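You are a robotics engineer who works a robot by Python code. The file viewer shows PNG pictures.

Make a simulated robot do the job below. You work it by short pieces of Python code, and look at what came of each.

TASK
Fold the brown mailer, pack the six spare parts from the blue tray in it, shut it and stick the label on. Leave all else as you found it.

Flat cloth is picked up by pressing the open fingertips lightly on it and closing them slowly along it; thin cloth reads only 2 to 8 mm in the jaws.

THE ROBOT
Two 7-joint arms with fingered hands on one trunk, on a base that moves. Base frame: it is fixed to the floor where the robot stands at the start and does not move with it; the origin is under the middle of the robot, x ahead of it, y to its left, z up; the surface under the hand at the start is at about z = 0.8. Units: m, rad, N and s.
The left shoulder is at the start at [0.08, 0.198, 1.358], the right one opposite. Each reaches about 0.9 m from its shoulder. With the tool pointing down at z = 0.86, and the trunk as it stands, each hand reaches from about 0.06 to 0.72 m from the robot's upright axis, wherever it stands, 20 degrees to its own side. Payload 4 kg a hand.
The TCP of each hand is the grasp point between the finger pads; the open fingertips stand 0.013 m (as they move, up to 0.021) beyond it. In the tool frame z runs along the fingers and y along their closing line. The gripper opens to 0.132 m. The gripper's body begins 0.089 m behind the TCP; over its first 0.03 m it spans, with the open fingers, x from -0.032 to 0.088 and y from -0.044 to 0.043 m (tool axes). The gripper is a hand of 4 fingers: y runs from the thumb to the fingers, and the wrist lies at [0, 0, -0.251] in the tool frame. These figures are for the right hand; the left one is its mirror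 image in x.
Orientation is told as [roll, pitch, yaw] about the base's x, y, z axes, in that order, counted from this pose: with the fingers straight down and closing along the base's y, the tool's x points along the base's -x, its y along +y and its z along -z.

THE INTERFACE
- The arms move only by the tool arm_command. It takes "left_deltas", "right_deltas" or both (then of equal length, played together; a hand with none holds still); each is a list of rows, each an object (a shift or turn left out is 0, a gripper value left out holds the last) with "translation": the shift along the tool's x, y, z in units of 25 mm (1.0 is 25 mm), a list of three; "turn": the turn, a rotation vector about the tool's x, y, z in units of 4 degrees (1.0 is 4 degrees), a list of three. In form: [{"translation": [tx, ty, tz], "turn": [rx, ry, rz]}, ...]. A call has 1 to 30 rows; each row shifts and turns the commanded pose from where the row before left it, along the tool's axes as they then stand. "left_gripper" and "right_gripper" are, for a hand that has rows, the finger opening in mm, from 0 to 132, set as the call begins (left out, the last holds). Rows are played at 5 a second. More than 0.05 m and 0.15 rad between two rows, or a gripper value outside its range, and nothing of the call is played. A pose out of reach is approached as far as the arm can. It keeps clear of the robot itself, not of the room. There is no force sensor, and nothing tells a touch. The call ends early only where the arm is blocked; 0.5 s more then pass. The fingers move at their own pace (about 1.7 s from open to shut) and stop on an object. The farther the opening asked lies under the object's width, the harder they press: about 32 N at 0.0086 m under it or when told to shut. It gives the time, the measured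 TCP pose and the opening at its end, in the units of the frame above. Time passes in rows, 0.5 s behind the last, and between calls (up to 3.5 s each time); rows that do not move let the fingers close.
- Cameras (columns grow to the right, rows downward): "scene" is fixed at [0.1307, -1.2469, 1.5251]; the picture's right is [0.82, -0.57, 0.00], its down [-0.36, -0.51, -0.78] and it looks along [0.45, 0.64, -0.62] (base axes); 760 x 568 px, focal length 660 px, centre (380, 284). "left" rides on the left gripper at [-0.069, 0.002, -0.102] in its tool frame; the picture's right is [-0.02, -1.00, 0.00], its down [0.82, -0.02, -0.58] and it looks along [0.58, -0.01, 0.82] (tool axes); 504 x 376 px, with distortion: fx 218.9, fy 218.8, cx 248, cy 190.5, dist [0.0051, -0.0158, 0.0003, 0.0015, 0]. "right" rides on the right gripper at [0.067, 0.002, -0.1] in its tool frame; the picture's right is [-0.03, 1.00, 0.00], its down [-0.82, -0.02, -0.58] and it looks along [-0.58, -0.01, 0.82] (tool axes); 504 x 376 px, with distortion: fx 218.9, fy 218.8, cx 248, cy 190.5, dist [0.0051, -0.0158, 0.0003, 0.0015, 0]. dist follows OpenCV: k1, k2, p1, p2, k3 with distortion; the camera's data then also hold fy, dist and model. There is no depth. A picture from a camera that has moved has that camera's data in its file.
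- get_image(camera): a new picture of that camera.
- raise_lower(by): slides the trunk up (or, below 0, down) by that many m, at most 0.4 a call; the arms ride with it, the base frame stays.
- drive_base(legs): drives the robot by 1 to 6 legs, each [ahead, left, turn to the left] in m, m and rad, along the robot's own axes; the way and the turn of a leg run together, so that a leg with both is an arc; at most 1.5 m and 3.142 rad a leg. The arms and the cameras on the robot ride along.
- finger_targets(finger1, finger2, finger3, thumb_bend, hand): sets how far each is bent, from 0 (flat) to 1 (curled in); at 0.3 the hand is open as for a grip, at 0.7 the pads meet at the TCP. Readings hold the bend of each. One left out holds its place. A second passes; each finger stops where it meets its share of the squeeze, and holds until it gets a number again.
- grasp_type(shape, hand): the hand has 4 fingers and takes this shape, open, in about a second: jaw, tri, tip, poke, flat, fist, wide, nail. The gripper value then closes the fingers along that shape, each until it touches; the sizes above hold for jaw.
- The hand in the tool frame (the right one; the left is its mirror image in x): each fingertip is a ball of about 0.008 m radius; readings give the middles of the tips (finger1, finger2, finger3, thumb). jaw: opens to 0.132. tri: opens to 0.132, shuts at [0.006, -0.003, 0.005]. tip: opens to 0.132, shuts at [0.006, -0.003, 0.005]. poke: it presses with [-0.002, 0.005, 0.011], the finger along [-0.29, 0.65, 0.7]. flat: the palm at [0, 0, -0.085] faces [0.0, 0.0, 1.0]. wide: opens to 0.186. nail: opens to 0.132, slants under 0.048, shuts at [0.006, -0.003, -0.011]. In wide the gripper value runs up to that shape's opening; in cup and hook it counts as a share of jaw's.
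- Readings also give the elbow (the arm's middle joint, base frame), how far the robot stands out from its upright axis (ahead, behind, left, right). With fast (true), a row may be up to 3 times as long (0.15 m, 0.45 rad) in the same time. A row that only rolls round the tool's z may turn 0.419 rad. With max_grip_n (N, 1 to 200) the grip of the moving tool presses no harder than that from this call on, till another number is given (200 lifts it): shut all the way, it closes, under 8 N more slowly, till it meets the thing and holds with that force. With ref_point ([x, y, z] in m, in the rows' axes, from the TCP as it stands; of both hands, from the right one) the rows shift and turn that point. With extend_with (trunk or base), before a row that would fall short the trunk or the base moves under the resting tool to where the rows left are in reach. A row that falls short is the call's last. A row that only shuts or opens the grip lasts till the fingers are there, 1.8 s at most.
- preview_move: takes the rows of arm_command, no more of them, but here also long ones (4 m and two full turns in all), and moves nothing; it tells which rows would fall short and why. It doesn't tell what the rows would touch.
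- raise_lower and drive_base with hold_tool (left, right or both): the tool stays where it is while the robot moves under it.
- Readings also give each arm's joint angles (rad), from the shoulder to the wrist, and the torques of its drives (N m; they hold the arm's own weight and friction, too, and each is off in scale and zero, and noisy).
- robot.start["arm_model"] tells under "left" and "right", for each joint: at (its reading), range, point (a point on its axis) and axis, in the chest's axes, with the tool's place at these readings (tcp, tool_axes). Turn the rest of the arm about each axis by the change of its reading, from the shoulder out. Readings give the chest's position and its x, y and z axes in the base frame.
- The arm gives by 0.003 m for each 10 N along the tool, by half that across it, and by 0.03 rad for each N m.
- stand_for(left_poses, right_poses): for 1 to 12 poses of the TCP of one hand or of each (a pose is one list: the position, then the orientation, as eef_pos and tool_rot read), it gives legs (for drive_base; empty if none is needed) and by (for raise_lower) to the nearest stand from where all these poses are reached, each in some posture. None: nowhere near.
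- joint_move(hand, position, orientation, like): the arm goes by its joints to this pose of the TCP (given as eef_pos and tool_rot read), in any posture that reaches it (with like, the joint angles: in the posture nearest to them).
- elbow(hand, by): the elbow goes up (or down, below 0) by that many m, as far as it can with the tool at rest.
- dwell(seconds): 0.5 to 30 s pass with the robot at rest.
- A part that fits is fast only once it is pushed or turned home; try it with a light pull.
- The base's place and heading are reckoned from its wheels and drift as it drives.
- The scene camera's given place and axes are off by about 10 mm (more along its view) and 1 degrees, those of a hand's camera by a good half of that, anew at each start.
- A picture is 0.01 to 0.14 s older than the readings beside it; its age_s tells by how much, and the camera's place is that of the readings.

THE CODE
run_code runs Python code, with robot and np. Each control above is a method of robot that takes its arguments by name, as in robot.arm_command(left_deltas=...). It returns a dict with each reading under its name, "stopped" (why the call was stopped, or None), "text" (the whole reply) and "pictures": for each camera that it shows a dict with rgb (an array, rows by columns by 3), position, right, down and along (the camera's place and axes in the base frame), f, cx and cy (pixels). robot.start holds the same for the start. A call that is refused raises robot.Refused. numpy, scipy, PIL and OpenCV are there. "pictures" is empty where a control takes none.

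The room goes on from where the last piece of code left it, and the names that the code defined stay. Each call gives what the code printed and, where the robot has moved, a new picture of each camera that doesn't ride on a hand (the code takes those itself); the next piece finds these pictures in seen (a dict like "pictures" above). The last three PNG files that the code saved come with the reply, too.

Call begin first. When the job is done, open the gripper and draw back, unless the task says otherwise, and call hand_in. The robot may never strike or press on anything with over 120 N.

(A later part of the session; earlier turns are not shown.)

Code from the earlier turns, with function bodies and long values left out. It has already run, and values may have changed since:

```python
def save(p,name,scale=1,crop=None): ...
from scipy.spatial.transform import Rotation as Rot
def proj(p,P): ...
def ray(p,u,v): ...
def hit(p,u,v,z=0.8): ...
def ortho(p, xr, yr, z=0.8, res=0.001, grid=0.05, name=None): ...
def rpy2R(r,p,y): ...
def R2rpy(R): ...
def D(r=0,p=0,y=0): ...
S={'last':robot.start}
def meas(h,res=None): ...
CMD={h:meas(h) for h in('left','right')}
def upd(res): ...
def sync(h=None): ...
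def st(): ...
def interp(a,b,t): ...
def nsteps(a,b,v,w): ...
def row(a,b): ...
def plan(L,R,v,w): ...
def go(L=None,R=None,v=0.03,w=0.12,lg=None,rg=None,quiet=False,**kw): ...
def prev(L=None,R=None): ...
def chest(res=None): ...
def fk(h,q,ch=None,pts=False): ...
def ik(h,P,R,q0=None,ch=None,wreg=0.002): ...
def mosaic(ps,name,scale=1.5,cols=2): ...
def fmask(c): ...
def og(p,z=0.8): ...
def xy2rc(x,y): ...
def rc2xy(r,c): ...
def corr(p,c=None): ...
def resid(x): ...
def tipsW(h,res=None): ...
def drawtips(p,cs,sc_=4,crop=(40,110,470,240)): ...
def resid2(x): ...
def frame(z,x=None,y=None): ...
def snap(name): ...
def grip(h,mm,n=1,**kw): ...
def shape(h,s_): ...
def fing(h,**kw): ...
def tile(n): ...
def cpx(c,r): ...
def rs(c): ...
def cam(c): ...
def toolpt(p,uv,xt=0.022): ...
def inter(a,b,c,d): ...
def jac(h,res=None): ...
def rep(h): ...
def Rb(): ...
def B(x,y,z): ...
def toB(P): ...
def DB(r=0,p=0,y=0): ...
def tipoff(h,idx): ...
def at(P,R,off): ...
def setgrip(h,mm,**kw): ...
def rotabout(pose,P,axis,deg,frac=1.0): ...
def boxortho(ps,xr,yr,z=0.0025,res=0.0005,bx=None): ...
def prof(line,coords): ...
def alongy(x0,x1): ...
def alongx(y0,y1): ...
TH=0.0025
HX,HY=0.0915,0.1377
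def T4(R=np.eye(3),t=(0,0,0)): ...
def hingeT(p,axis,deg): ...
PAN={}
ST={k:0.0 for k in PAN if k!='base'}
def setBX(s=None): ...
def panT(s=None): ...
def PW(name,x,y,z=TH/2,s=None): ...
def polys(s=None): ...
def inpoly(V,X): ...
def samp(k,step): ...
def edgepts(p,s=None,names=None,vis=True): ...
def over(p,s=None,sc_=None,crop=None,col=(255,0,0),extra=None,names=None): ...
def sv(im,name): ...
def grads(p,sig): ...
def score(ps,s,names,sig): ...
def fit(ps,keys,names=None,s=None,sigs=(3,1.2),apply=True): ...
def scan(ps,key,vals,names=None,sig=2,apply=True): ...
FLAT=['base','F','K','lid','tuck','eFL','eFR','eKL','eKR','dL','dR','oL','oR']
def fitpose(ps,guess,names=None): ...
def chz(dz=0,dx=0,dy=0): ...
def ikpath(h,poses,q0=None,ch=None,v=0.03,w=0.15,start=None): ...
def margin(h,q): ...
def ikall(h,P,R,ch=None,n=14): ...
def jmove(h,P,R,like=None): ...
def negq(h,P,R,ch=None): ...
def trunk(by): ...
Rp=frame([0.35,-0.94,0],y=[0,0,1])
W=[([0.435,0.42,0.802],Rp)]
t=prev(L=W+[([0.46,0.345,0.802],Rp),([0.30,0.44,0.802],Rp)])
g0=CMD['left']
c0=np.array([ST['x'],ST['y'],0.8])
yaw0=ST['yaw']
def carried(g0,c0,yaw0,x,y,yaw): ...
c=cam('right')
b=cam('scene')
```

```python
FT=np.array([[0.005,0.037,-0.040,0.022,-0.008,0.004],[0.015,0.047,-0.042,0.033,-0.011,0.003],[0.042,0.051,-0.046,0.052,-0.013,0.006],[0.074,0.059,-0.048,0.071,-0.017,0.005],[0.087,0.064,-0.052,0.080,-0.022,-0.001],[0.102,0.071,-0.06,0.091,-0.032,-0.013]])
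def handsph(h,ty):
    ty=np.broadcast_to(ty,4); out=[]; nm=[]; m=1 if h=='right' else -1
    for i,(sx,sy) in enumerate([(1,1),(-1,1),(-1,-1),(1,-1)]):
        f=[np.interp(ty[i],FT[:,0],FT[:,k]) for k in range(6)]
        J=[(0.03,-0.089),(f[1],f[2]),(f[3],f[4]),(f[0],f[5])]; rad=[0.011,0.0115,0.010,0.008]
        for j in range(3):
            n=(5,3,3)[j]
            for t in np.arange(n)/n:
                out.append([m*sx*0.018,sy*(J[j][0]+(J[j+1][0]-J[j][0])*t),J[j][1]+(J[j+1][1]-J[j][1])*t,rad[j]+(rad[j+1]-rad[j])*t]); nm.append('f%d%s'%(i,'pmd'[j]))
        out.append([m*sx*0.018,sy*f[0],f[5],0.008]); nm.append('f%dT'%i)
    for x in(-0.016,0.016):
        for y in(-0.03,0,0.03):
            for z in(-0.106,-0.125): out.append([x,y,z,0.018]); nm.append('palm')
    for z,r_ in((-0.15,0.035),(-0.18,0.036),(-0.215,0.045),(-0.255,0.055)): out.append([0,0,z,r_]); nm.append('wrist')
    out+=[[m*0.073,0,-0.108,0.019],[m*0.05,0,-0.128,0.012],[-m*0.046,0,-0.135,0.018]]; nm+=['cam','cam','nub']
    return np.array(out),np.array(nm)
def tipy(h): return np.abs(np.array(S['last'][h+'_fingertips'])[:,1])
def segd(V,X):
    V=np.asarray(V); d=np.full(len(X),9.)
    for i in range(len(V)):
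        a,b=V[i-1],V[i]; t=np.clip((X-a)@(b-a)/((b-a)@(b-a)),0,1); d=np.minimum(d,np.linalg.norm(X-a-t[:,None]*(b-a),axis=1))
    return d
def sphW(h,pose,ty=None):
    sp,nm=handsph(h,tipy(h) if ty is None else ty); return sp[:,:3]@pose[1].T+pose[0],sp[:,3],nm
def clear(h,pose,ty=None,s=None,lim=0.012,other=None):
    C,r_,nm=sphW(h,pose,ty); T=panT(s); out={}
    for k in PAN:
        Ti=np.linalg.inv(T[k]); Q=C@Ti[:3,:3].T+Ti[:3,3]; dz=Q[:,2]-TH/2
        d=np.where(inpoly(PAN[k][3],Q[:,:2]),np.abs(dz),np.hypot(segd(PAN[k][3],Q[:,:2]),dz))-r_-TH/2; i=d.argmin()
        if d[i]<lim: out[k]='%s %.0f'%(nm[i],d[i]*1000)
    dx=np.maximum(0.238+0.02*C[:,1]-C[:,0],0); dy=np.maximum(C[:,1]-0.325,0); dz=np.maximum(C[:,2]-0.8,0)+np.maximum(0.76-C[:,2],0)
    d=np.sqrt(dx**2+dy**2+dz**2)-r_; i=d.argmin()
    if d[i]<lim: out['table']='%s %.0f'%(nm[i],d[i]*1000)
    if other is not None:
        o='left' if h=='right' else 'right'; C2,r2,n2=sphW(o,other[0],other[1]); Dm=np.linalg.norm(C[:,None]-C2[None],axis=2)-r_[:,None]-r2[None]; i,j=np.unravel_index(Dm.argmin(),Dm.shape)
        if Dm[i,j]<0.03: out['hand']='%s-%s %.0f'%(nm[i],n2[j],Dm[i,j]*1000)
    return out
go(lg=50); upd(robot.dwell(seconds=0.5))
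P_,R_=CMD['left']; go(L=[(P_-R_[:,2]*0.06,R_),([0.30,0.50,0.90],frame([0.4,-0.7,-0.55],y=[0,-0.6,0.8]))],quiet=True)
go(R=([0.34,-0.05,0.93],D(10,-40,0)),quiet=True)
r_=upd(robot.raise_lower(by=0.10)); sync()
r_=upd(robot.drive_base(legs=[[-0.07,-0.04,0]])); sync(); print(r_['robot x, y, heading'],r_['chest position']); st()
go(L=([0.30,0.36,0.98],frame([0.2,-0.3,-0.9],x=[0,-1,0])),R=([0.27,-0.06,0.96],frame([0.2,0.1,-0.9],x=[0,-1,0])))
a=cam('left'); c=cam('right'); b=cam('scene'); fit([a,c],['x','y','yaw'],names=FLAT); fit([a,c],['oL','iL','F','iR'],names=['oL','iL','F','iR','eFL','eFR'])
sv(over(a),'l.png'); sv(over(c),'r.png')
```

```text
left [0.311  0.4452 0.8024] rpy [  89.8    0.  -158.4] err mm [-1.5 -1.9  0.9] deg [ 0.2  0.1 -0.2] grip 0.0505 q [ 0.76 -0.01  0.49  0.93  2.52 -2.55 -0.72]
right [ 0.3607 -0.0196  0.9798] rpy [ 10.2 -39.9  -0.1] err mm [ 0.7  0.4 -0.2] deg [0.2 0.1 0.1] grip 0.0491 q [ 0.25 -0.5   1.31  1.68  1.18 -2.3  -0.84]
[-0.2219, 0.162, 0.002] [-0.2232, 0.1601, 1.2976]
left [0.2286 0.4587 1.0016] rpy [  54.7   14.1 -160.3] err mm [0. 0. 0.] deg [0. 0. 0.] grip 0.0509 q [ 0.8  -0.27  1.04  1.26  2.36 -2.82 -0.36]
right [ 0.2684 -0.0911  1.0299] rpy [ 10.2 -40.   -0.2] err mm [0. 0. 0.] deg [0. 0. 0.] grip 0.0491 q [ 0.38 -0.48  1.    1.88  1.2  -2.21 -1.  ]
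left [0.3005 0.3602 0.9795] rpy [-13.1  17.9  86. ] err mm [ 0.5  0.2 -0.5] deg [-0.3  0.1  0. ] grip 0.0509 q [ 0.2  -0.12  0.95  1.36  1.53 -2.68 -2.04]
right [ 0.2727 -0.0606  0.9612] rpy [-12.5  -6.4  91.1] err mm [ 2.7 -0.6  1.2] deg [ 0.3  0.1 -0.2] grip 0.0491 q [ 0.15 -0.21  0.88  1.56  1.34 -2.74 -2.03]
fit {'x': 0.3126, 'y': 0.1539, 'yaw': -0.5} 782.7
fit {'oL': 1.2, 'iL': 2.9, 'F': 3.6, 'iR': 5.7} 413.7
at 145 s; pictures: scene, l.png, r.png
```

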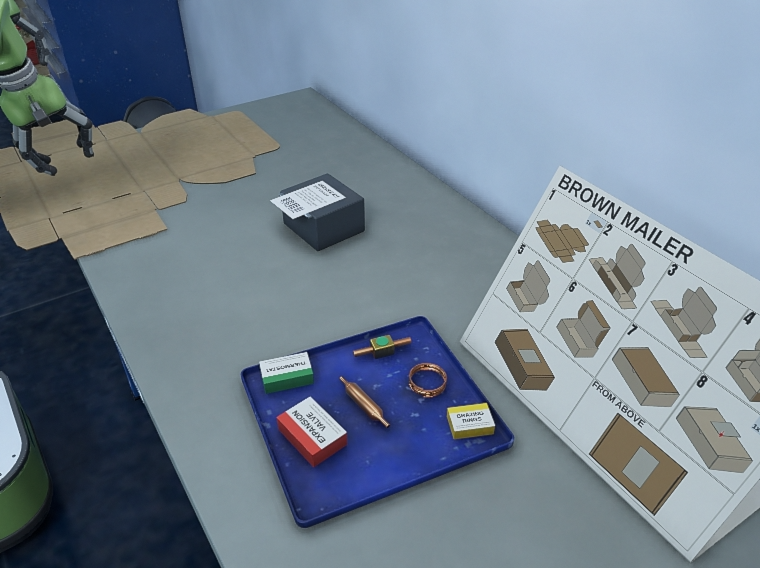

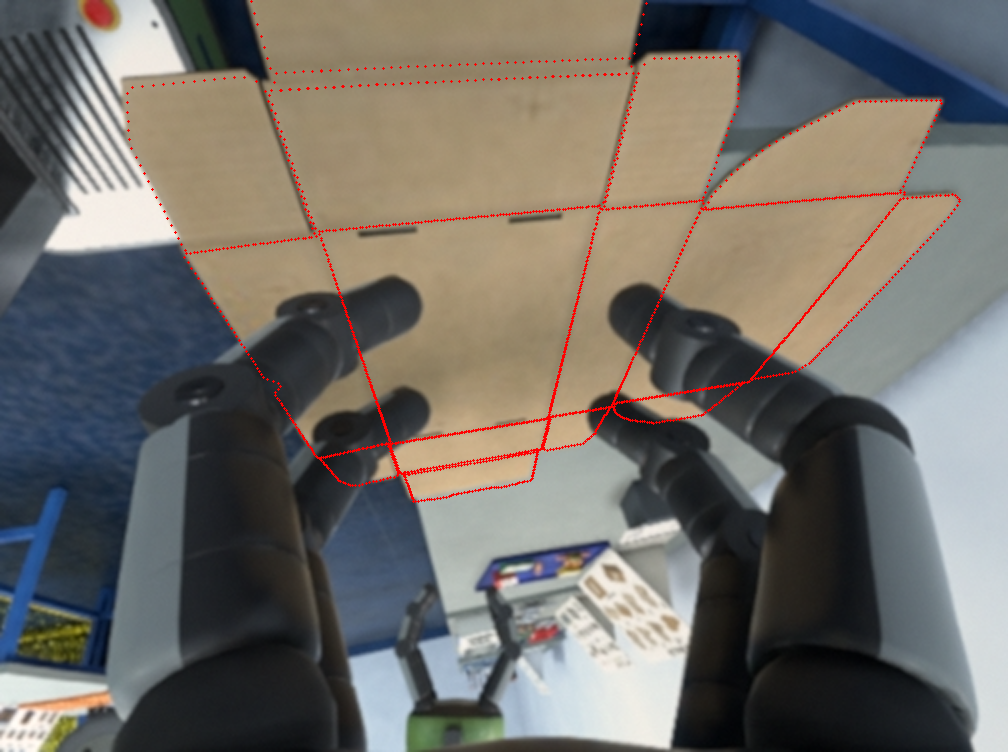

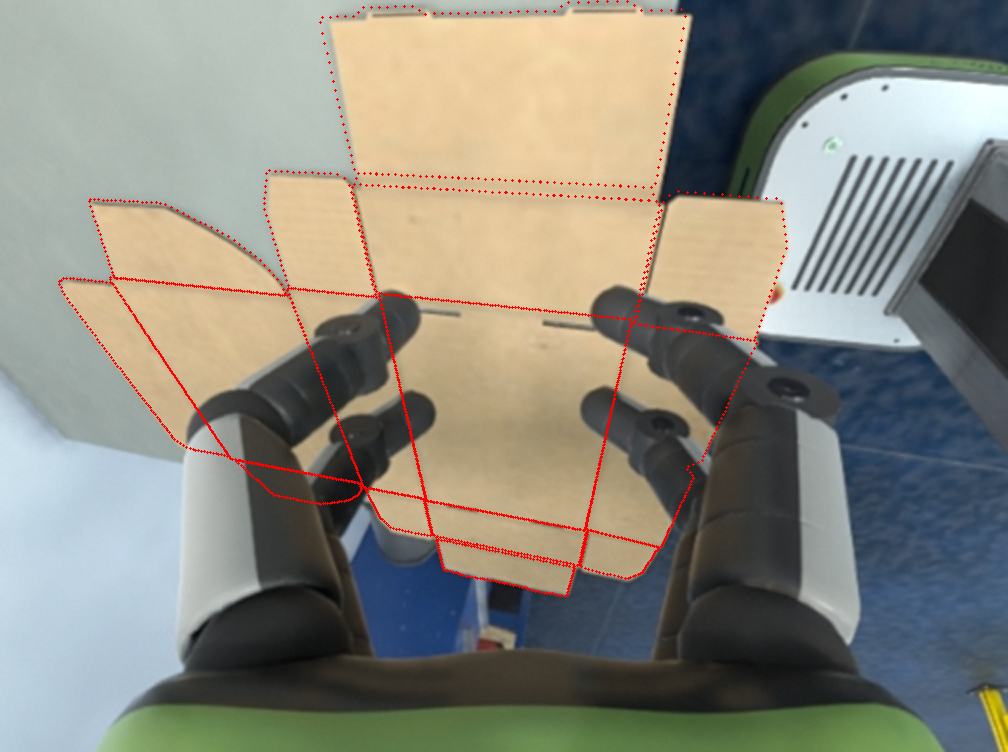

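```python
ST.update(oL=0,iL=1,F=0,iR=3); ex=Rb()[:,0]; ey=Rb()[:,1]
def FB(z,x=None,y=None): return Rb()@frame(z,x,y)
def lowest(h,R,ty=None):
    C,r_,nm=sphW(h,(np.zeros(3),R),ty); i=(C[:,2]-r_).argmin(); return C[i]-[0,0,r_[i]]
def press(h,P,R,depth=0.003,ty=None): return (np.asarray(P)-lowest(h,R,ty)-[0,0,depth],R)
setgrip('left',0)
RLh=FB([0.15,-0.3,-0.93],x=[0,-1,0]); hold=press('left',B(0.045,0.03,TH),RLh,0.004)
offR=tipoff('right',(0,1)); RRh=FB([0.7,0.12,-0.7],x=[0,-1,0])
def wallpt(name,u,v,d,s):  # point at flat coords (u,v), d outside the outer face
    return PW(name,u,v,-d,s)
def Fpose(a,r=0.058,y=-0.04): return at(wallpt('F',-HX-r,y,0.008,{**ST,'F':a}),RRh,offR)
for a in (-15,0,30,60,90,120,135): print(a,clear('right',Fpose(a),s={**ST,'F':a},other=(hold,None)),clear('left',hold,s={**ST,'F':a}))
pre=Fpose(-15); pre2=(pre[0]-ex*0.05,pre[1]); pre3=(pre2[0]+[0,-0.03,0.10],pre[1])
t=prev(L=[(hold[0]+[0,0,0.03],RLh),hold],R=[pre3,pre2,pre,Fpose(45),Fpose(90),Fpose(130)])
```

```text
left 0.0001 [[-0.018, 0.0039, 0.0055], [0.0181, 0.0051, 0.005], [0.0181, -0.0042, 0.0055], [-0.0176, -0.0054, 0.0048]]
-15 {'F': 'f1d -10'} {'base': 'f0T -4', 'table': 'f0T -2'}
0 {'F': 'f1d -6'} {'base': 'f0T -4', 'table': 'f0T -2'}
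30 {'F': 'f1T -0'} {'base': 'f0T -4', 'table': 'f0T -2'}
60 {'F': 'f0T -1'} {'base': 'f0T -4', 'table': 'f0T -2'}
90 {'F': 'f0T -2'} {'base': 'f0T -4', 'table': 'f0T -2'}
120 {'F': 'f0T -2'} {'base': 'f0T -4', 'table': 'f0T -2'}
135 {'F': 'f0T -2', 'hand': 'f2T-f1p 27'} {'base': 'f0T -4', 'table': 'f0T -2'}
every row is in reach
left fingertips at the last pose, as now bent (base frame): [[0.359, 0.183, 0.805], [0.356, 0.148, 0.816], [0.366, 0.148, 0.817], [0.369, 0.183, 0.807]]
right fingertips at the last pose, as now bent (base frame): [[0.254, 0.097, 0.85], [0.25, 0.133, 0.854], [0.296, 0.132, 0.9], [0.3, 0.096, 0.897]]
at 148 s; pictures: scene
```

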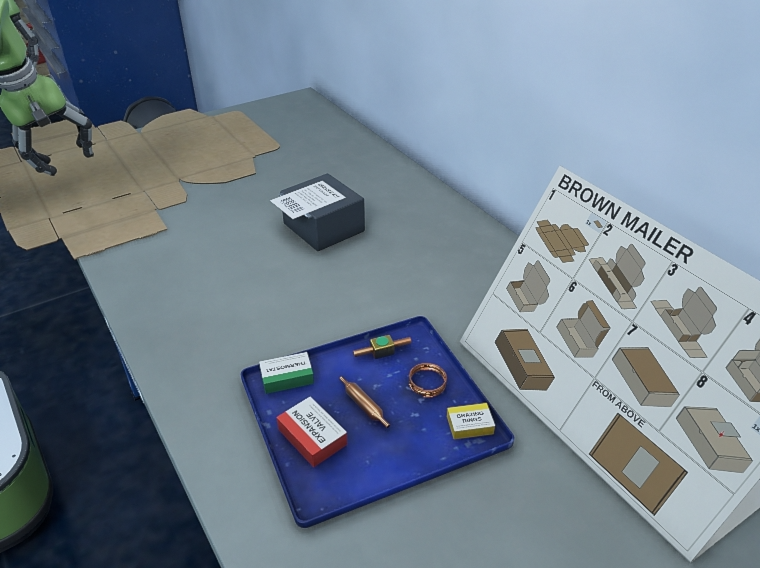

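```python
go(L=[(hold[0]+[0,0,0.03],RLh),(hold[0]+[0,0,0.008],RLh)],R=[pre3,pre2],quiet=True)
go(L=hold,v=0.004,quiet=True); rep('left')
go(R=pre,v=0.015,quiet=True); print(clear('right',meas('right')))
go(R=[Fpose(a) for a in range(-10,46,5)],quiet=True); p45=cam('right'); rep('right')
go(R=[Fpose(a) for a in range(50,91,5)],quiet=True); p90=cam('right'); l90=cam('left'); rep('right')
go(R=[Fpose(a) for a in range(85,29,-5)],quiet=True); pr=cam('right'); lr=cam('left')
FW=['F','eFL','eFR']
scan([p45],'F',np.arange(0,120,1.),FW); scan([p90,l90],'F',np.arange(0,120,1.),FW); s90=dict(ST); scan([pr,lr],'F',np.arange(0,120,1.),FW)
mosaic([over(p90,s90,1.4),over(l90,s90,1.4),over(pr,None,1.4),over(lr,None,1.4)],'m.png',1)
```

```text
left cmd [0.3612 0.1675 0.8165] err [-0.4  0.2  5.8] rot [ 0.2 -0.4 -0.1] tipz [0.813  0.8221 0.8232 0.8131] w 0.0001 tq [2.4, 13.83, 4.22, 5.36, -0.76, -0.05, -0.02]
{'F': 'f1m 2'}
right cmd [0.193  0.1145 0.8627] err [-1.4 -1.8 -0.3] rot [-0.3  0.2  0.1] tipz [0.8328 0.8362 0.8824 0.8802] w 0.0497 tq [0.49, 5.03, 12.05, 12.58, -0.69, 0.87, -0.03]
right cmd [0.2313 0.1141 0.8863] err [-5.6 -2.3  1.3] rot [-0.3  0.4  0.3] tipz [0.8588 0.8615 0.9075 0.9053] w 0.0502 tq [0.77, 8.74, 14.98, 14.0, -1.03, 1.71, 0.07]
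scan F [(29.0, np.float64(83.4)), (53.0, np.float64(38.3)), (60.0, np.float64(34.5))]
scan F [(52.0, np.float64(68.9)), (42.0, np.float64(36.8)), (29.0, np.float64(29.4))]
scan F [(27.0, np.float64(110.7)), (45.0, np.float64(52.9)), (34.0, np.float64(51.4))]
at 162 s; pictures: scene, m.png
```

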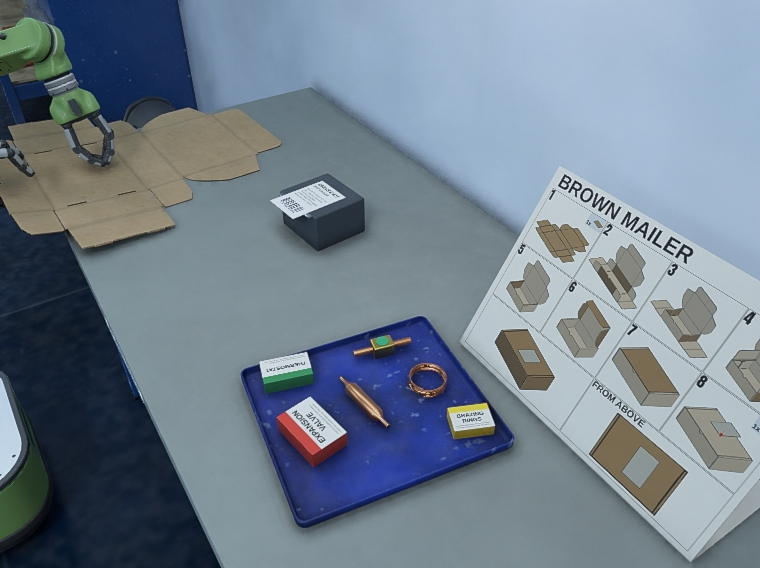

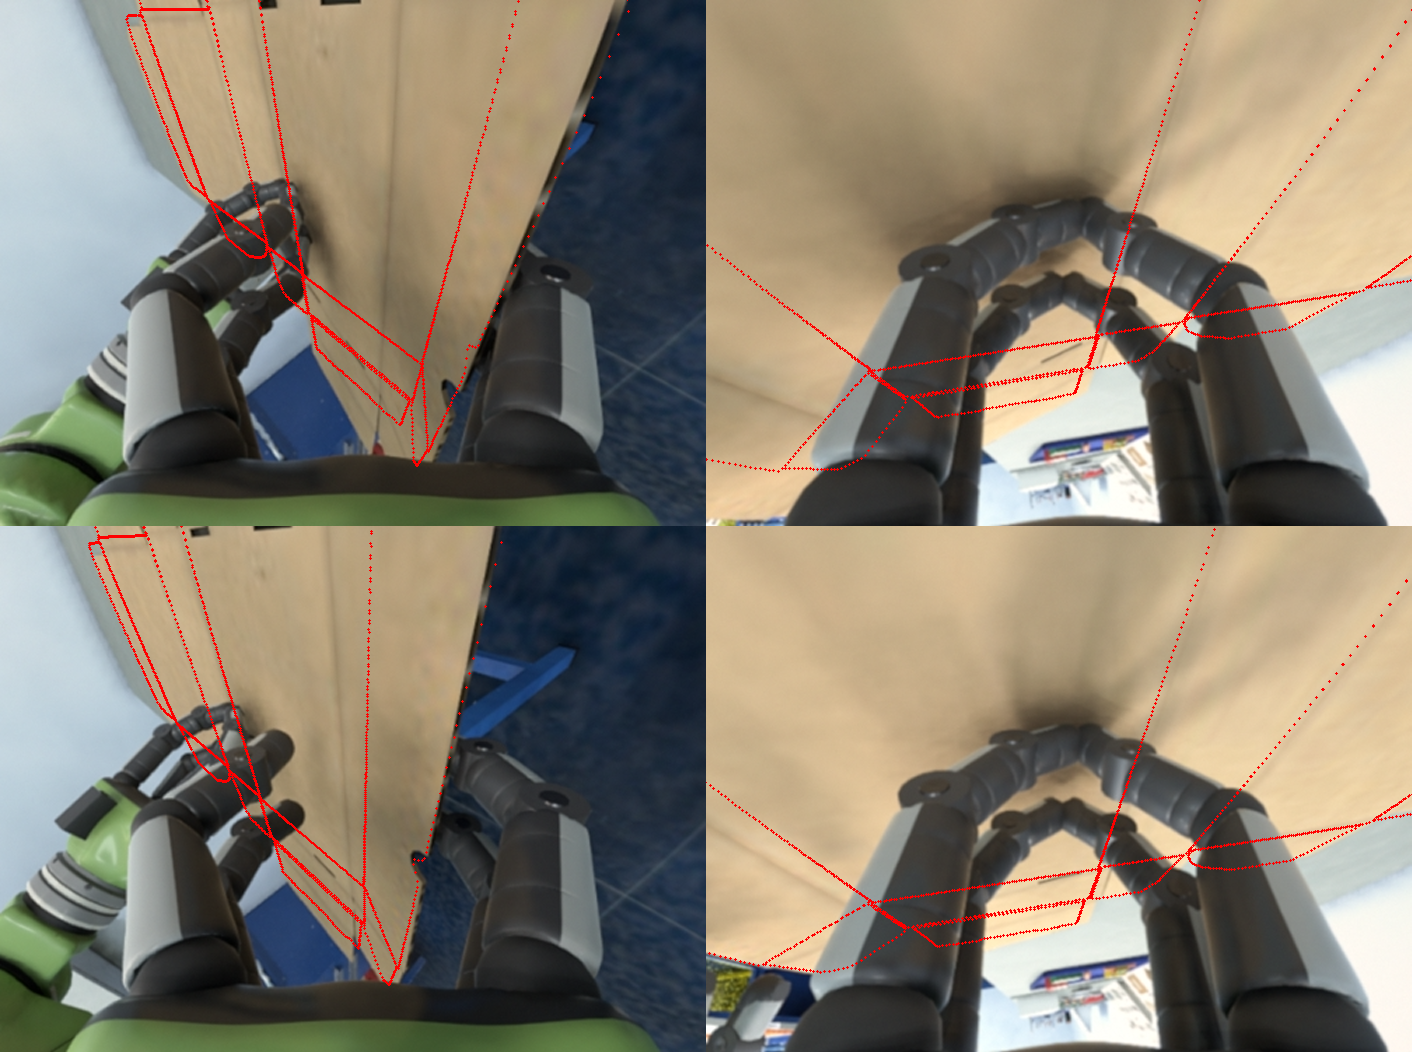

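```python
print(S['last']['left_joint torques'],S['last']['right_joint torques'])
P_,R_=CMD['right']
go(R=[(P_+[-0.03,0,-0.015],R_),(P_+[-0.07,0,-0.005],R_),([0.13,0.0,0.95],R_),([0.25,-0.06,0.96],frame([0.2,0.1,-0.9],x=[0,-1,0]))],quiet=True); rep('left')
c=cam('right'); b=cam('scene'); a=cam('left')
NF=['base','K','lid','tuck','eKL','eKR','dL','dR','oL','oR']
fitpose([c,b],[(0,0,0),(0.005,0,-2),(0.01,0,2),(0.01,0,0),(0.02,0,0)],NF); scan([c,b],'F',np.arange(-10,90,1.),FW)
sv(over(c),'r.png'); sv(over(b),'s.png')
```

```text
[2.19, 9.67, 2.58, 2.88, -0.79, -0.97, 0.07] [0.14, 1.8, 9.49, 11.01, -0.28, 0.42, -0.05]
left cmd [0.3612 0.1675 0.8165] err [ 0.5 -0.5  4.4] rot [ 0.2 -0.5  0.1] tipz [0.8124 0.8207 0.8218 0.8119] w 0.0001 tq [0.84, 12.26, 3.76, 3.31, -0.46, -0.27, -0.04]
fit {'x': 0.3158, 'y': 0.151, 'yaw': 1.8} 497.1
scan F [(1.0, np.float64(137.1)), (22.0, np.float64(109.6)), (-7.0, np.float64(107.1))]
at 165 s; pictures: scene, r.png, s.png
```

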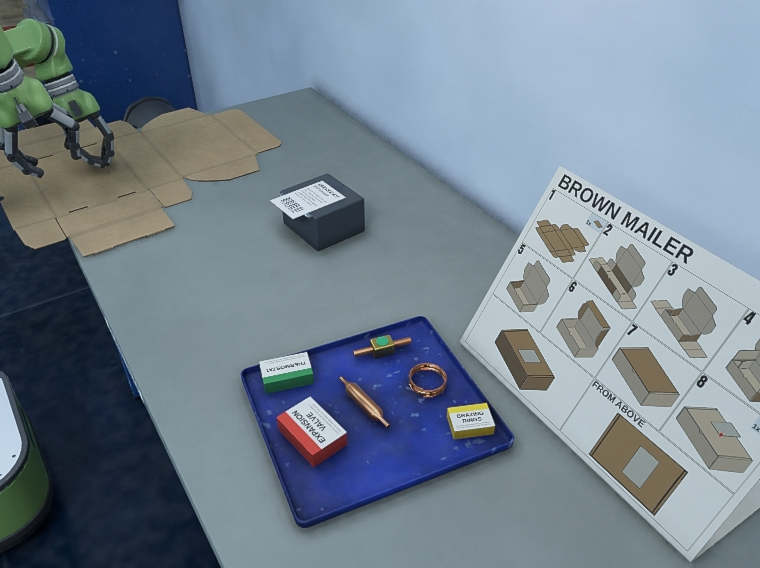

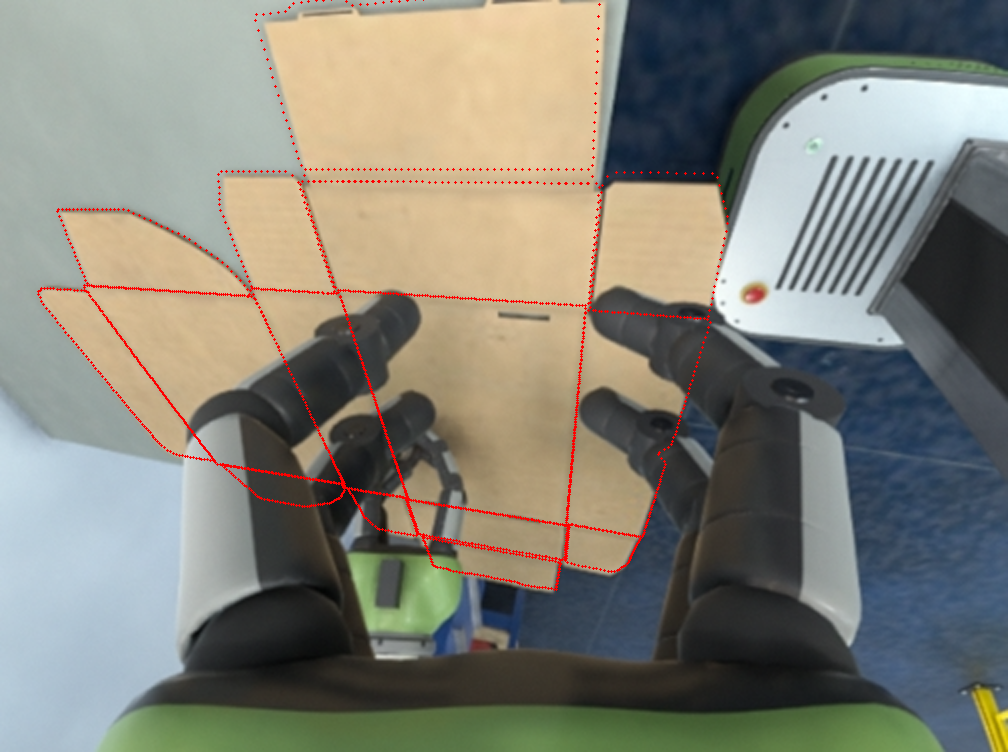

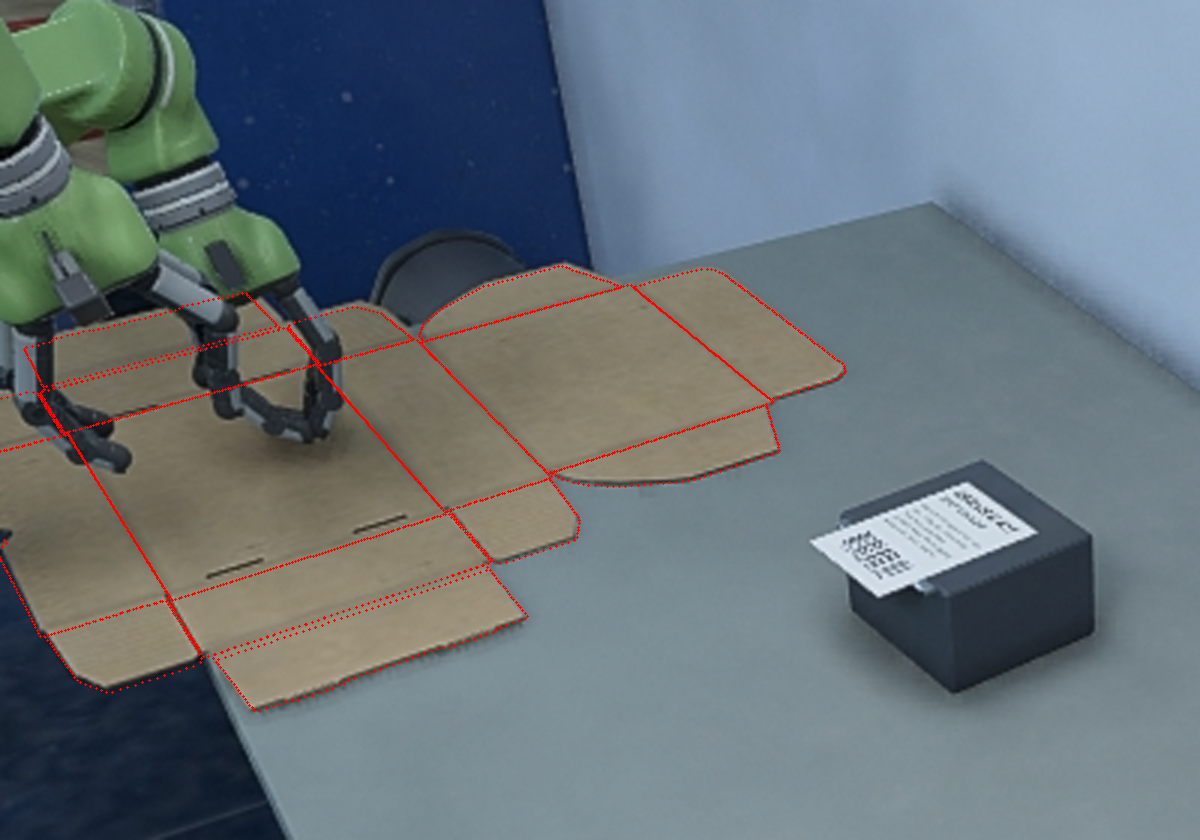

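```python
ST['F']=0
def tilt(s,phi,F): 
    return {**s,'pitch':phi,'z':HX*np.sin(np.radians(phi)),'x':s['x']+HX*(1-np.cos(np.radians(phi))),'K':phi,'F':F}
for p_ in (p45,p90):
    best=max(((score([p_],tilt(ST,ph,F),['base','F','eFL','eFR','oL'],1.5),ph,F) for ph in np.arange(0,25,1.) for F in np.arange(0,70,2.)))
    print(best)
sv(over(p90,tilt(ST,best[1],best[2])),'r.png')
print(l90['tips'],l90['tool'][0],toB(l90['tips']@l90['tool'][1].T+l90['tool'][0]))
print(toB(p90['tips']@p90['tool'][1].T+p90['tool'][0]))
```

```text
(np.float64(120.73666321235575), np.float64(19.0), np.float64(0.0))
(np.float64(127.0337065840158), np.float64(18.0), np.float64(10.0))
[[-0.0178 -0.0015  0.0023]
 [ 0.0181  0.0051  0.005 ]
 [ 0.0181 -0.0042  0.0055]
 [-0.0183 -0.0088  0.0054]] [0.3649 0.1648 0.8327] [[ 0.05301757  0.02837454  0.02556543]
 [ 0.04364314 -0.00633428  0.03242678]
 [ 0.05286505 -0.00685991  0.03361839]
 [ 0.06073043  0.02760883  0.02381168]]
[[-0.1113114  -0.05328146  0.05881817]
 [-0.11338877 -0.0169339   0.06145436]
 [-0.06514588 -0.01915263  0.10748045]
 [-0.06271128 -0.05552204  0.1053361 ]]
at 165 s; pictures: r.png
```

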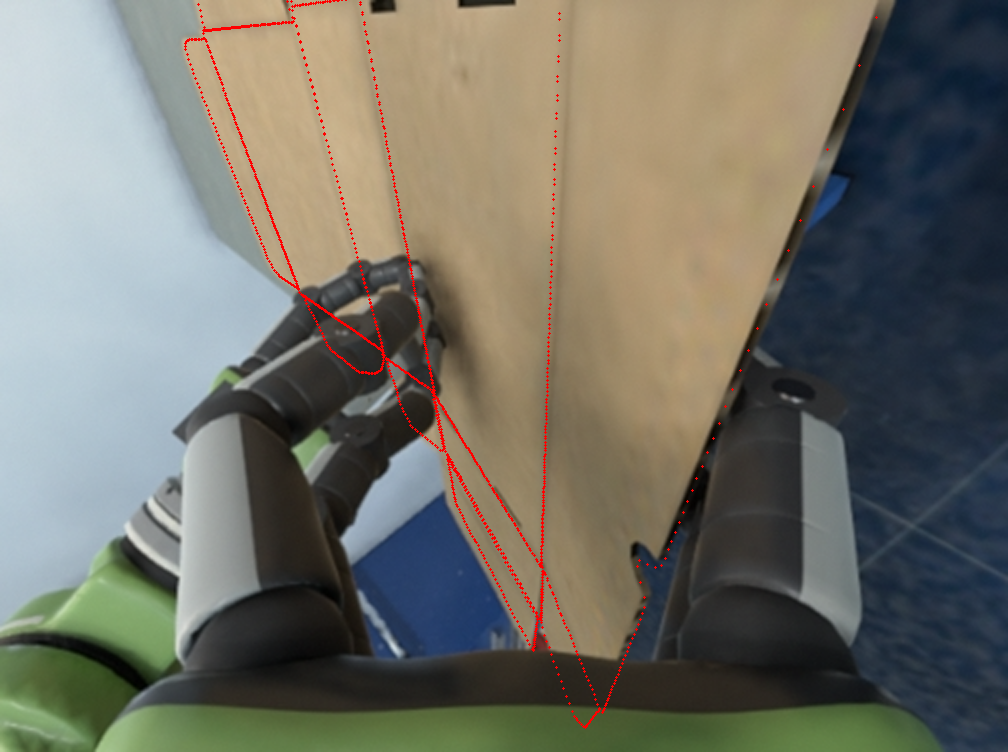

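```python
ex=Rb()[:,0]; ey=Rb()[:,1]
RLh=FB([0.0,-0.2,-0.98],x=[1,0,0]); hold=press('left',B(-0.04,0.05,TH),RLh,0.006)
RRh=FB([0.7,0.05,-0.7],x=[0,-1,0])
def Fpose(a,r=0.062,y=-0.06): return at(wallpt('F',-HX-r,y,0.008,{**ST,'F':a}),RRh,offR)
for a in (0,30,60,90,105,120): print(a,clear('right',Fpose(a),s={**ST,'F':a},other=(hold,None)),clear('left',hold,s={**ST,'F':a}))
pre=Fpose(-15); pre2=(pre[0]-ex*0.05,pre[1]); pre3=(pre2[0]+[0,-0.03,0.10],pre[1])
P_,R_=CMD['left']
LW=[(P_+[0,0,0.04],R_),(hold[0]+[0,0,0.04],RLh),(hold[0]+[0,0,0.01],RLh)]
t=prev(L=LW+[hold],R=[pre3,pre3,pre2,pre,Fpose(45),Fpose(90)])
if 'every row' in t:
    go(L=LW,R=[pre3,pre3,pre2],quiet=True); rep('left')
    go(L=hold,v=0.004,quiet=True); rep('left')
    go(R=pre,v=0.015,quiet=True); rep('right')
    ims=[]
    for a in (0,10,20,30):
        go(R=[Fpose(a-5),Fpose(a)],v=0.004,quiet=True); print(a); rep('right'); rep('left'); ims.append(cam('right'))
        if meas('left')[0][2]-hold[0][2]>0.011: break
    mosaic([over(p_,{**ST,'F':a},1.4) for p_,a in zip(ims,(0,10,20,30))],'m.png',1)
```

```text
0 {'F': 'f1d -4'} {'base': 'f3T -6', 'table': 'f3T -4'}
30 {'F': 'f1T -0'} {'base': 'f3T -6', 'table': 'f3T -4'}
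60 {'F': 'f0T -0'} {'base': 'f3T -6', 'table': 'f3T -4'}
90 {'F': 'f0T -1'} {'base': 'f3T -6', 'table': 'f3T -4'}
105 {'F': 'f0T -1'} {'base': 'f3T -6', 'table': 'f3T -4'}
120 {'F': 'f0T -1'} {'base': 'f3T -6', 'F': 'f3p -0', 'table': 'f3T -4'}
every row is in reach
left fingertips at the last pose, as now bent (base frame): [[0.275, 0.19, 0.806], [0.311, 0.188, 0.805], [0.31, 0.198, 0.803], [0.274, 0.198, 0.802]]
right fingertips at the last pose, as now bent (base frame): [[0.219, 0.07, 0.864], [0.216, 0.106, 0.865], [0.263, 0.108, 0.912], [0.266, 0.071, 0.91]]
left cmd [0.2924 0.1941 0.8196] err [-0.1 -2.  -2.1] rot [0.2 0.3 0.1] tipz [0.814  0.8135 0.8112 0.811 ] w 0.0001 tq [1.44, 17.15, 7.24, 9.3, -0.01, 0.11, 0.02]
left cmd [0.2924 0.1941 0.8096] err [ 1.5 -2.5  8.9] rot [ 0.  -0.2  0.1] tipz [0.8145 0.8147 0.8128 0.8131] w 0.0001 tq [0.51, 10.26, 2.87, 2.73, -0.43, -0.13, 0.09]
right cmd [0.1885 0.0867 0.8033] err [1.2 0.5 0.5] rot [-0.  -0.2  0.1] tipz [0.7762 0.777  0.8239 0.8227] w 0.0493 tq [0.23, 1.15, 8.35, 9.7, -0.19, 0.35, -0.06]
0
right cmd [0.184  0.0866 0.819 ] err [1.5 1.5 0.9] rot [-0.  -0.2  0.1] tipz [0.7923 0.7931 0.84   0.8388] w 0.0496 tq [-0.52, 0.92, 8.4, 10.01, -0.34, 0.35, -0.03]
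left cmd [0.2924 0.1941 0.8096] err [ 1.6 -2.4  8.8] rot [ 0.  -0.1  0.1] tipz [0.8145 0.8146 0.8127 0.813 ] w 0.0001 tq [1.23, 9.98, 3.15, 3.51, -0.6, 0.02, -0.05]
10
right cmd [0.1834 0.0865 0.83  ] err [ 1.1  0.3 -0.4] rot [ 0.1 -0.2  0.1] tipz [0.8017 0.8013 0.8498 0.8484] w 0.0499 tq [0.06, 1.59, 9.48, 11.19, -0.61, 0.28, -0.04]
left cmd [0.2924 0.1941 0.8096] err [ 1.6 -2.4  8.8] rot [ 0.  -0.1  0.1] tipz [0.8145 0.8146 0.8127 0.813 ] w 0.0001 tq [1.4, 10.47, 2.94, 3.34, -0.68, 0.04, -0.02]
20
right cmd [0.1846 0.0866 0.8408] err [ 1.3  0.3 -0.5] rot [-0.1 -0.2  0.1] tipz [0.8117 0.8128 0.8604 0.8592] w 0.0495 tq [-0.4, 2.11, 10.73, 12.91, -0.62, 0.65, -0.02]
left cmd [0.2924 0.1941 0.8096] err [ 2.  -2.6  8.7] rot [-0.1 -0.1  0.1] tipz [0.8152 0.8145 0.8126 0.8129] w 0.0001 tq [1.04, 10.1, 3.09, 3.67, -0.63, -0.08, 0.03]
30
right cmd [0.1877 0.0867 0.8513] err [ 1.1  1.3 -1.2] rot [-0.2 -0.2  0.2] tipz [0.8221 0.8228 0.8702 0.869 ] w 0.0499 tq [-1.97, 3.57, 13.41, 14.75, -0.32, 1.3, 0.09]
left cmd [0.2924 0.1941 0.8096] err [ 2.  -2.7  8.7] rot [ 0.  -0.1  0.1] tipz [0.8152 0.8145 0.8126 0.8129] w 0.0001 tq [0.84, 10.08, 2.97, 3.37, -0.5, 0.05, 0.01]
at 178 s; pictures: scene, m.png
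```

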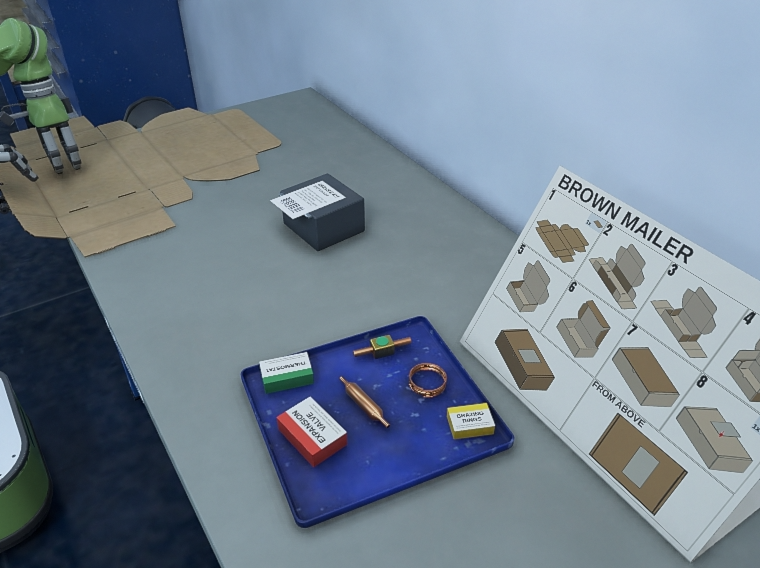

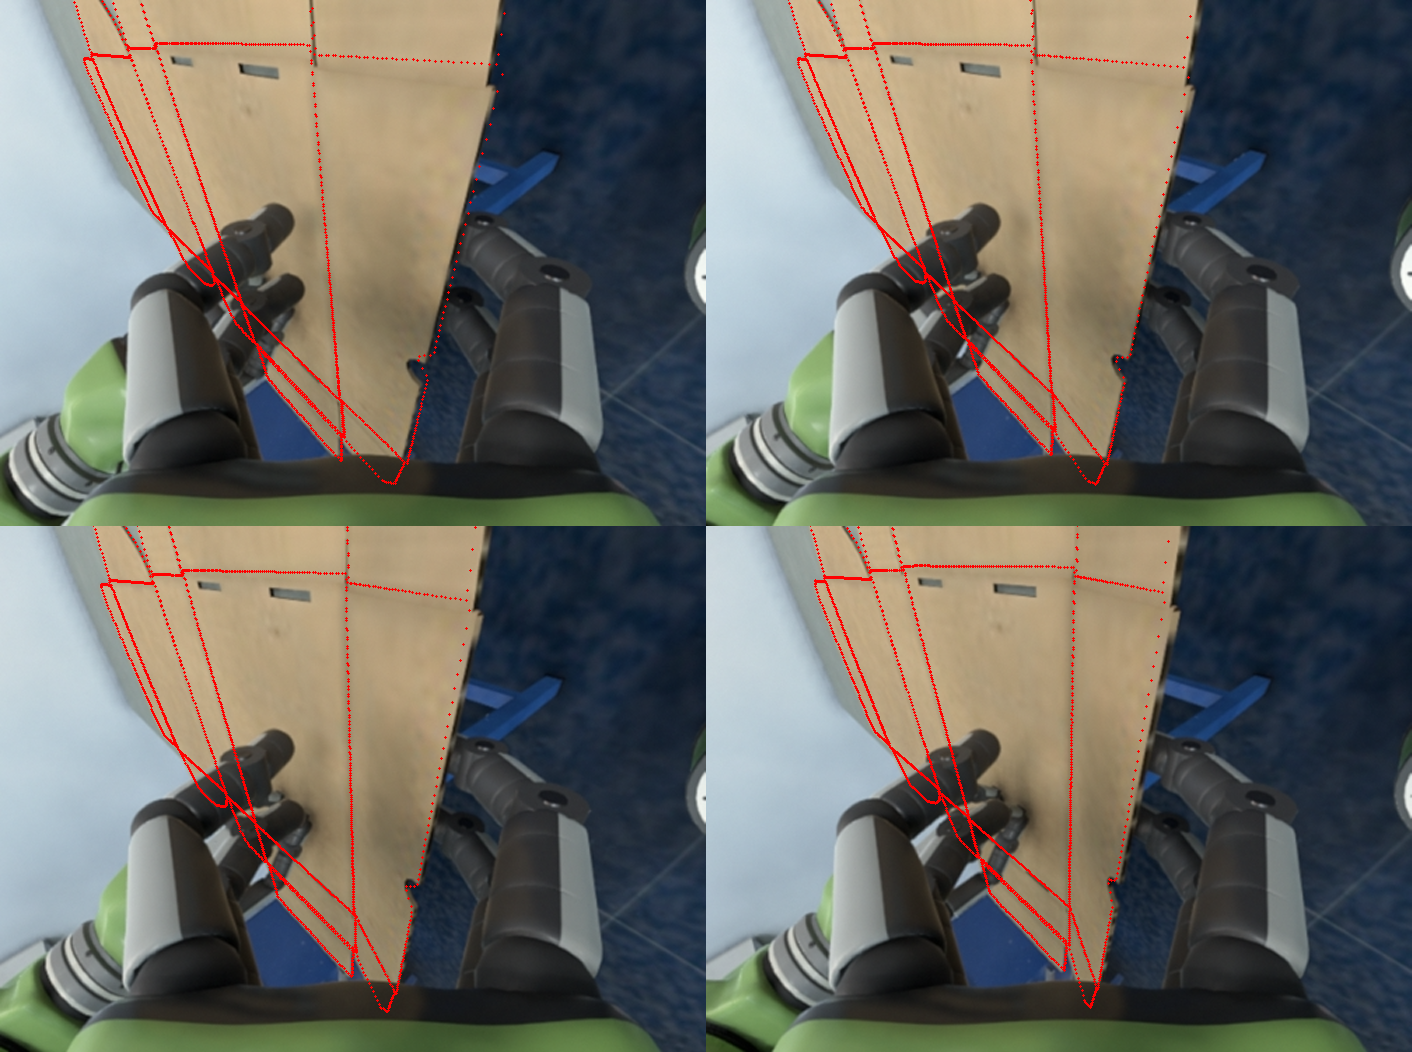

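```python
ims=[]; angs=(40,50,60,70)
for a in angs:
    go(R=[Fpose(a-5),Fpose(a)],v=0.004,quiet=True); print(a); rep('right'); rep('left'); ims.append(cam('right'))
    if meas('left')[0][2]-hold[0][2]>0.012 or abs(S['last']['right_joint torques'][5])>3.5: break
mosaic([over(p_,{**ST,'F':a},1.4) for p_,a in zip(ims,angs)],'m.png',1)
```

```text
40
right cmd [0.1926 0.0868 0.8611] err [ 1.1  0.9 -0.5] rot [-0.2 -0.   0.1] tipz [0.8326 0.835  0.8806 0.8794] w 0.0492 tq [-0.04, 4.47, 13.3, 13.69, -0.42, 1.13, -0.05]
left cmd [0.2924 0.1941 0.8096] err [ 4.  -2.2  8. ] rot [-0.1 -0.2  0.2] tipz [0.8144 0.8138 0.8119 0.8122] w 0.0001 tq [1.31, 9.91, 2.57, 2.85, -0.59, -0.15, -0.04]
50
right cmd [0.1991 0.0871 0.8698] err [1.5 0.9 0.7] rot [ 0.1 -0.1  0.2] tipz [0.8424 0.8451 0.8907 0.8893] w 0.0491 tq [-0.96, 3.89, 12.93, 13.9, -0.61, 1.02, -0.01]
left cmd [0.2924 0.1941 0.8096] err [ 3.8 -2.7  8.6] rot [-0.1 -0.2  0.2] tipz [0.815  0.8144 0.8125 0.8128] w 0.0001 tq [0.69, 8.21, 2.54, 2.96, -0.63, -0.32, -0.01]
60
right cmd [0.207  0.0873 0.8774] err [-0.8  1.8  0.6] rot [0.  0.  0.1] tipz [0.8499 0.8512 0.8981 0.8968] w 0.0489 tq [-0.21, 5.15, 13.4, 13.69, -0.49, 1.1, -0.06]
left cmd [0.2924 0.1941 0.8096] err [ 4.1 -2.9  8.6] rot [-0.1 -0.3  0.2] tipz [0.815  0.8144 0.8125 0.8127] w 0.0001 tq [1.35, 8.4, 2.11, 2.77, -0.6, -0.53, 0.03]
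70
right cmd [0.2161 0.0876 0.8834] err [0.8 1.1 0.5] rot [0.1 0.1 0.2] tipz [0.8558 0.8574 0.904  0.9026] w 0.0497 tq [0.1, 5.03, 13.51, 12.64, -0.57, 0.99, -0.06]
left cmd [0.2924 0.1941 0.8096] err [ 4.3 -3.   8.6] rot [-0.  -0.3  0.1] tipz [0.8138 0.8144 0.8125 0.8128] w 0.0001 tq [1.18, 8.11, 2.26, 2.99, -0.61, -0.62, -0.04]
at 183 s; pictures: scene, m.png
```

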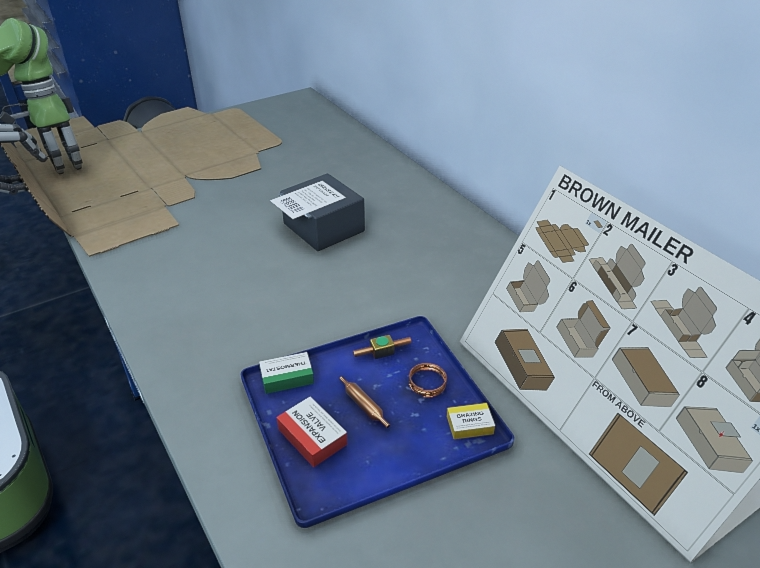

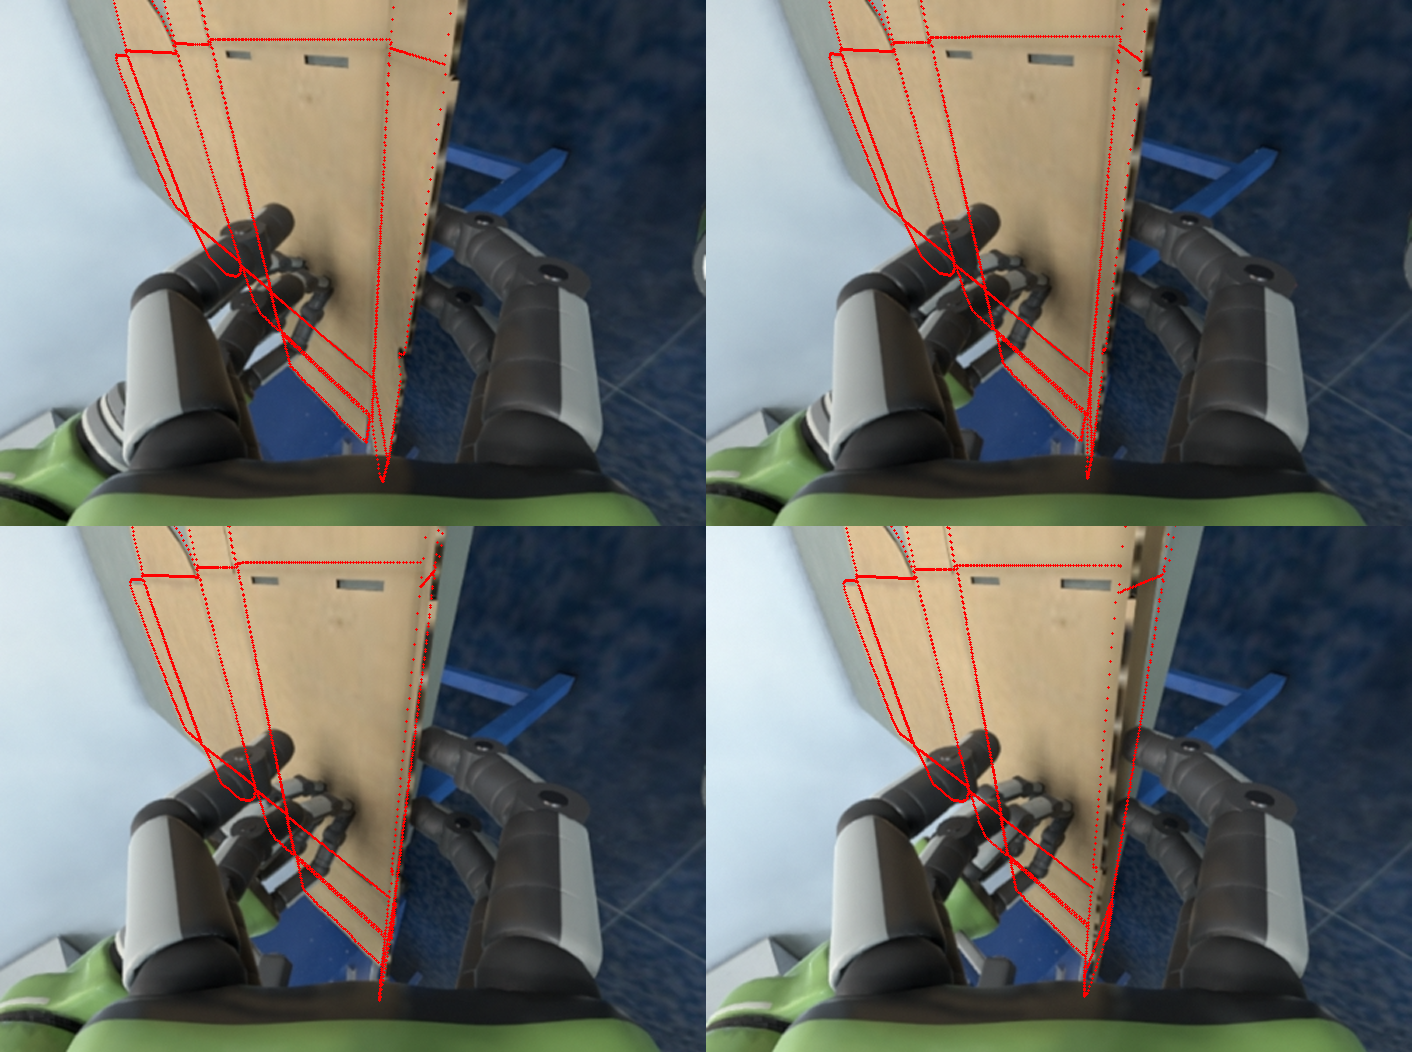

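```python
go(R=[Fpose(a) for a in (75,80,85,90)],quiet=True); rep('right'); p90=cam('right')
go(R=[Fpose(a) for a in (95,100,105)],quiet=True); rep('right'); p105=cam('right'); b105=cam('scene')
go(R=[Fpose(a) for a in range(100,39,-5)],quiet=True); rep('right'); pr=cam('right'); br=cam('scene')
fit([pr,br],['x','y','yaw'],names=NF)
scan([p105,b105],'F',np.arange(60,130,1.),FW); s105=dict(ST); scan([pr,br],'F',np.arange(20,120,1.),FW)
mosaic([over(p105,s105,1.4),over(b105,s105,3,(0,80,235,255)),over(pr,None,1.4),over(br,None,3,(0,80,235,255))],'m.png',1)
```

```text
right cmd [0.2368 0.0883 0.8903] err [0.6 1.2 1.8] rot [0.1 0.1 0.1] tipz [0.864  0.8656 0.9122 0.9108] w 0.0491 tq [-0.2, 6.07, 13.6, 11.71, -0.29, 1.2, -0.04]
right cmd [0.2531 0.0888 0.8906] err [-0.5  0.4  0.7] rot [0.2 0.2 0. ] tipz [0.8632 0.8667 0.9114 0.9099] w 0.0491 tq [0.08, 6.22, 13.04, 10.94, -0.46, 1.15, -0.07]
right cmd [0.1926 0.0868 0.8611] err [-0.7  1.2  0.7] rot [0.1 0.1 0.2] tipz [0.8351 0.8366 0.8819 0.8805] w 0.0496 tq [-0.62, 0.67, 8.71, 10.23, -0.3, 0.31, -0.02]
fit {'x': 0.3189, 'y': 0.1575, 'yaw': 2.4} 533.1
scan F [(82.0, np.float64(242.3)), (79.0, np.float64(238.9)), (74.0, np.float64(227.2))]
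scan F [(64.0, np.float64(293.2)), (50.0, np.float64(268.6)), (57.0, np.float64(213.1))]
at 189 s; pictures: scene, m.png
```

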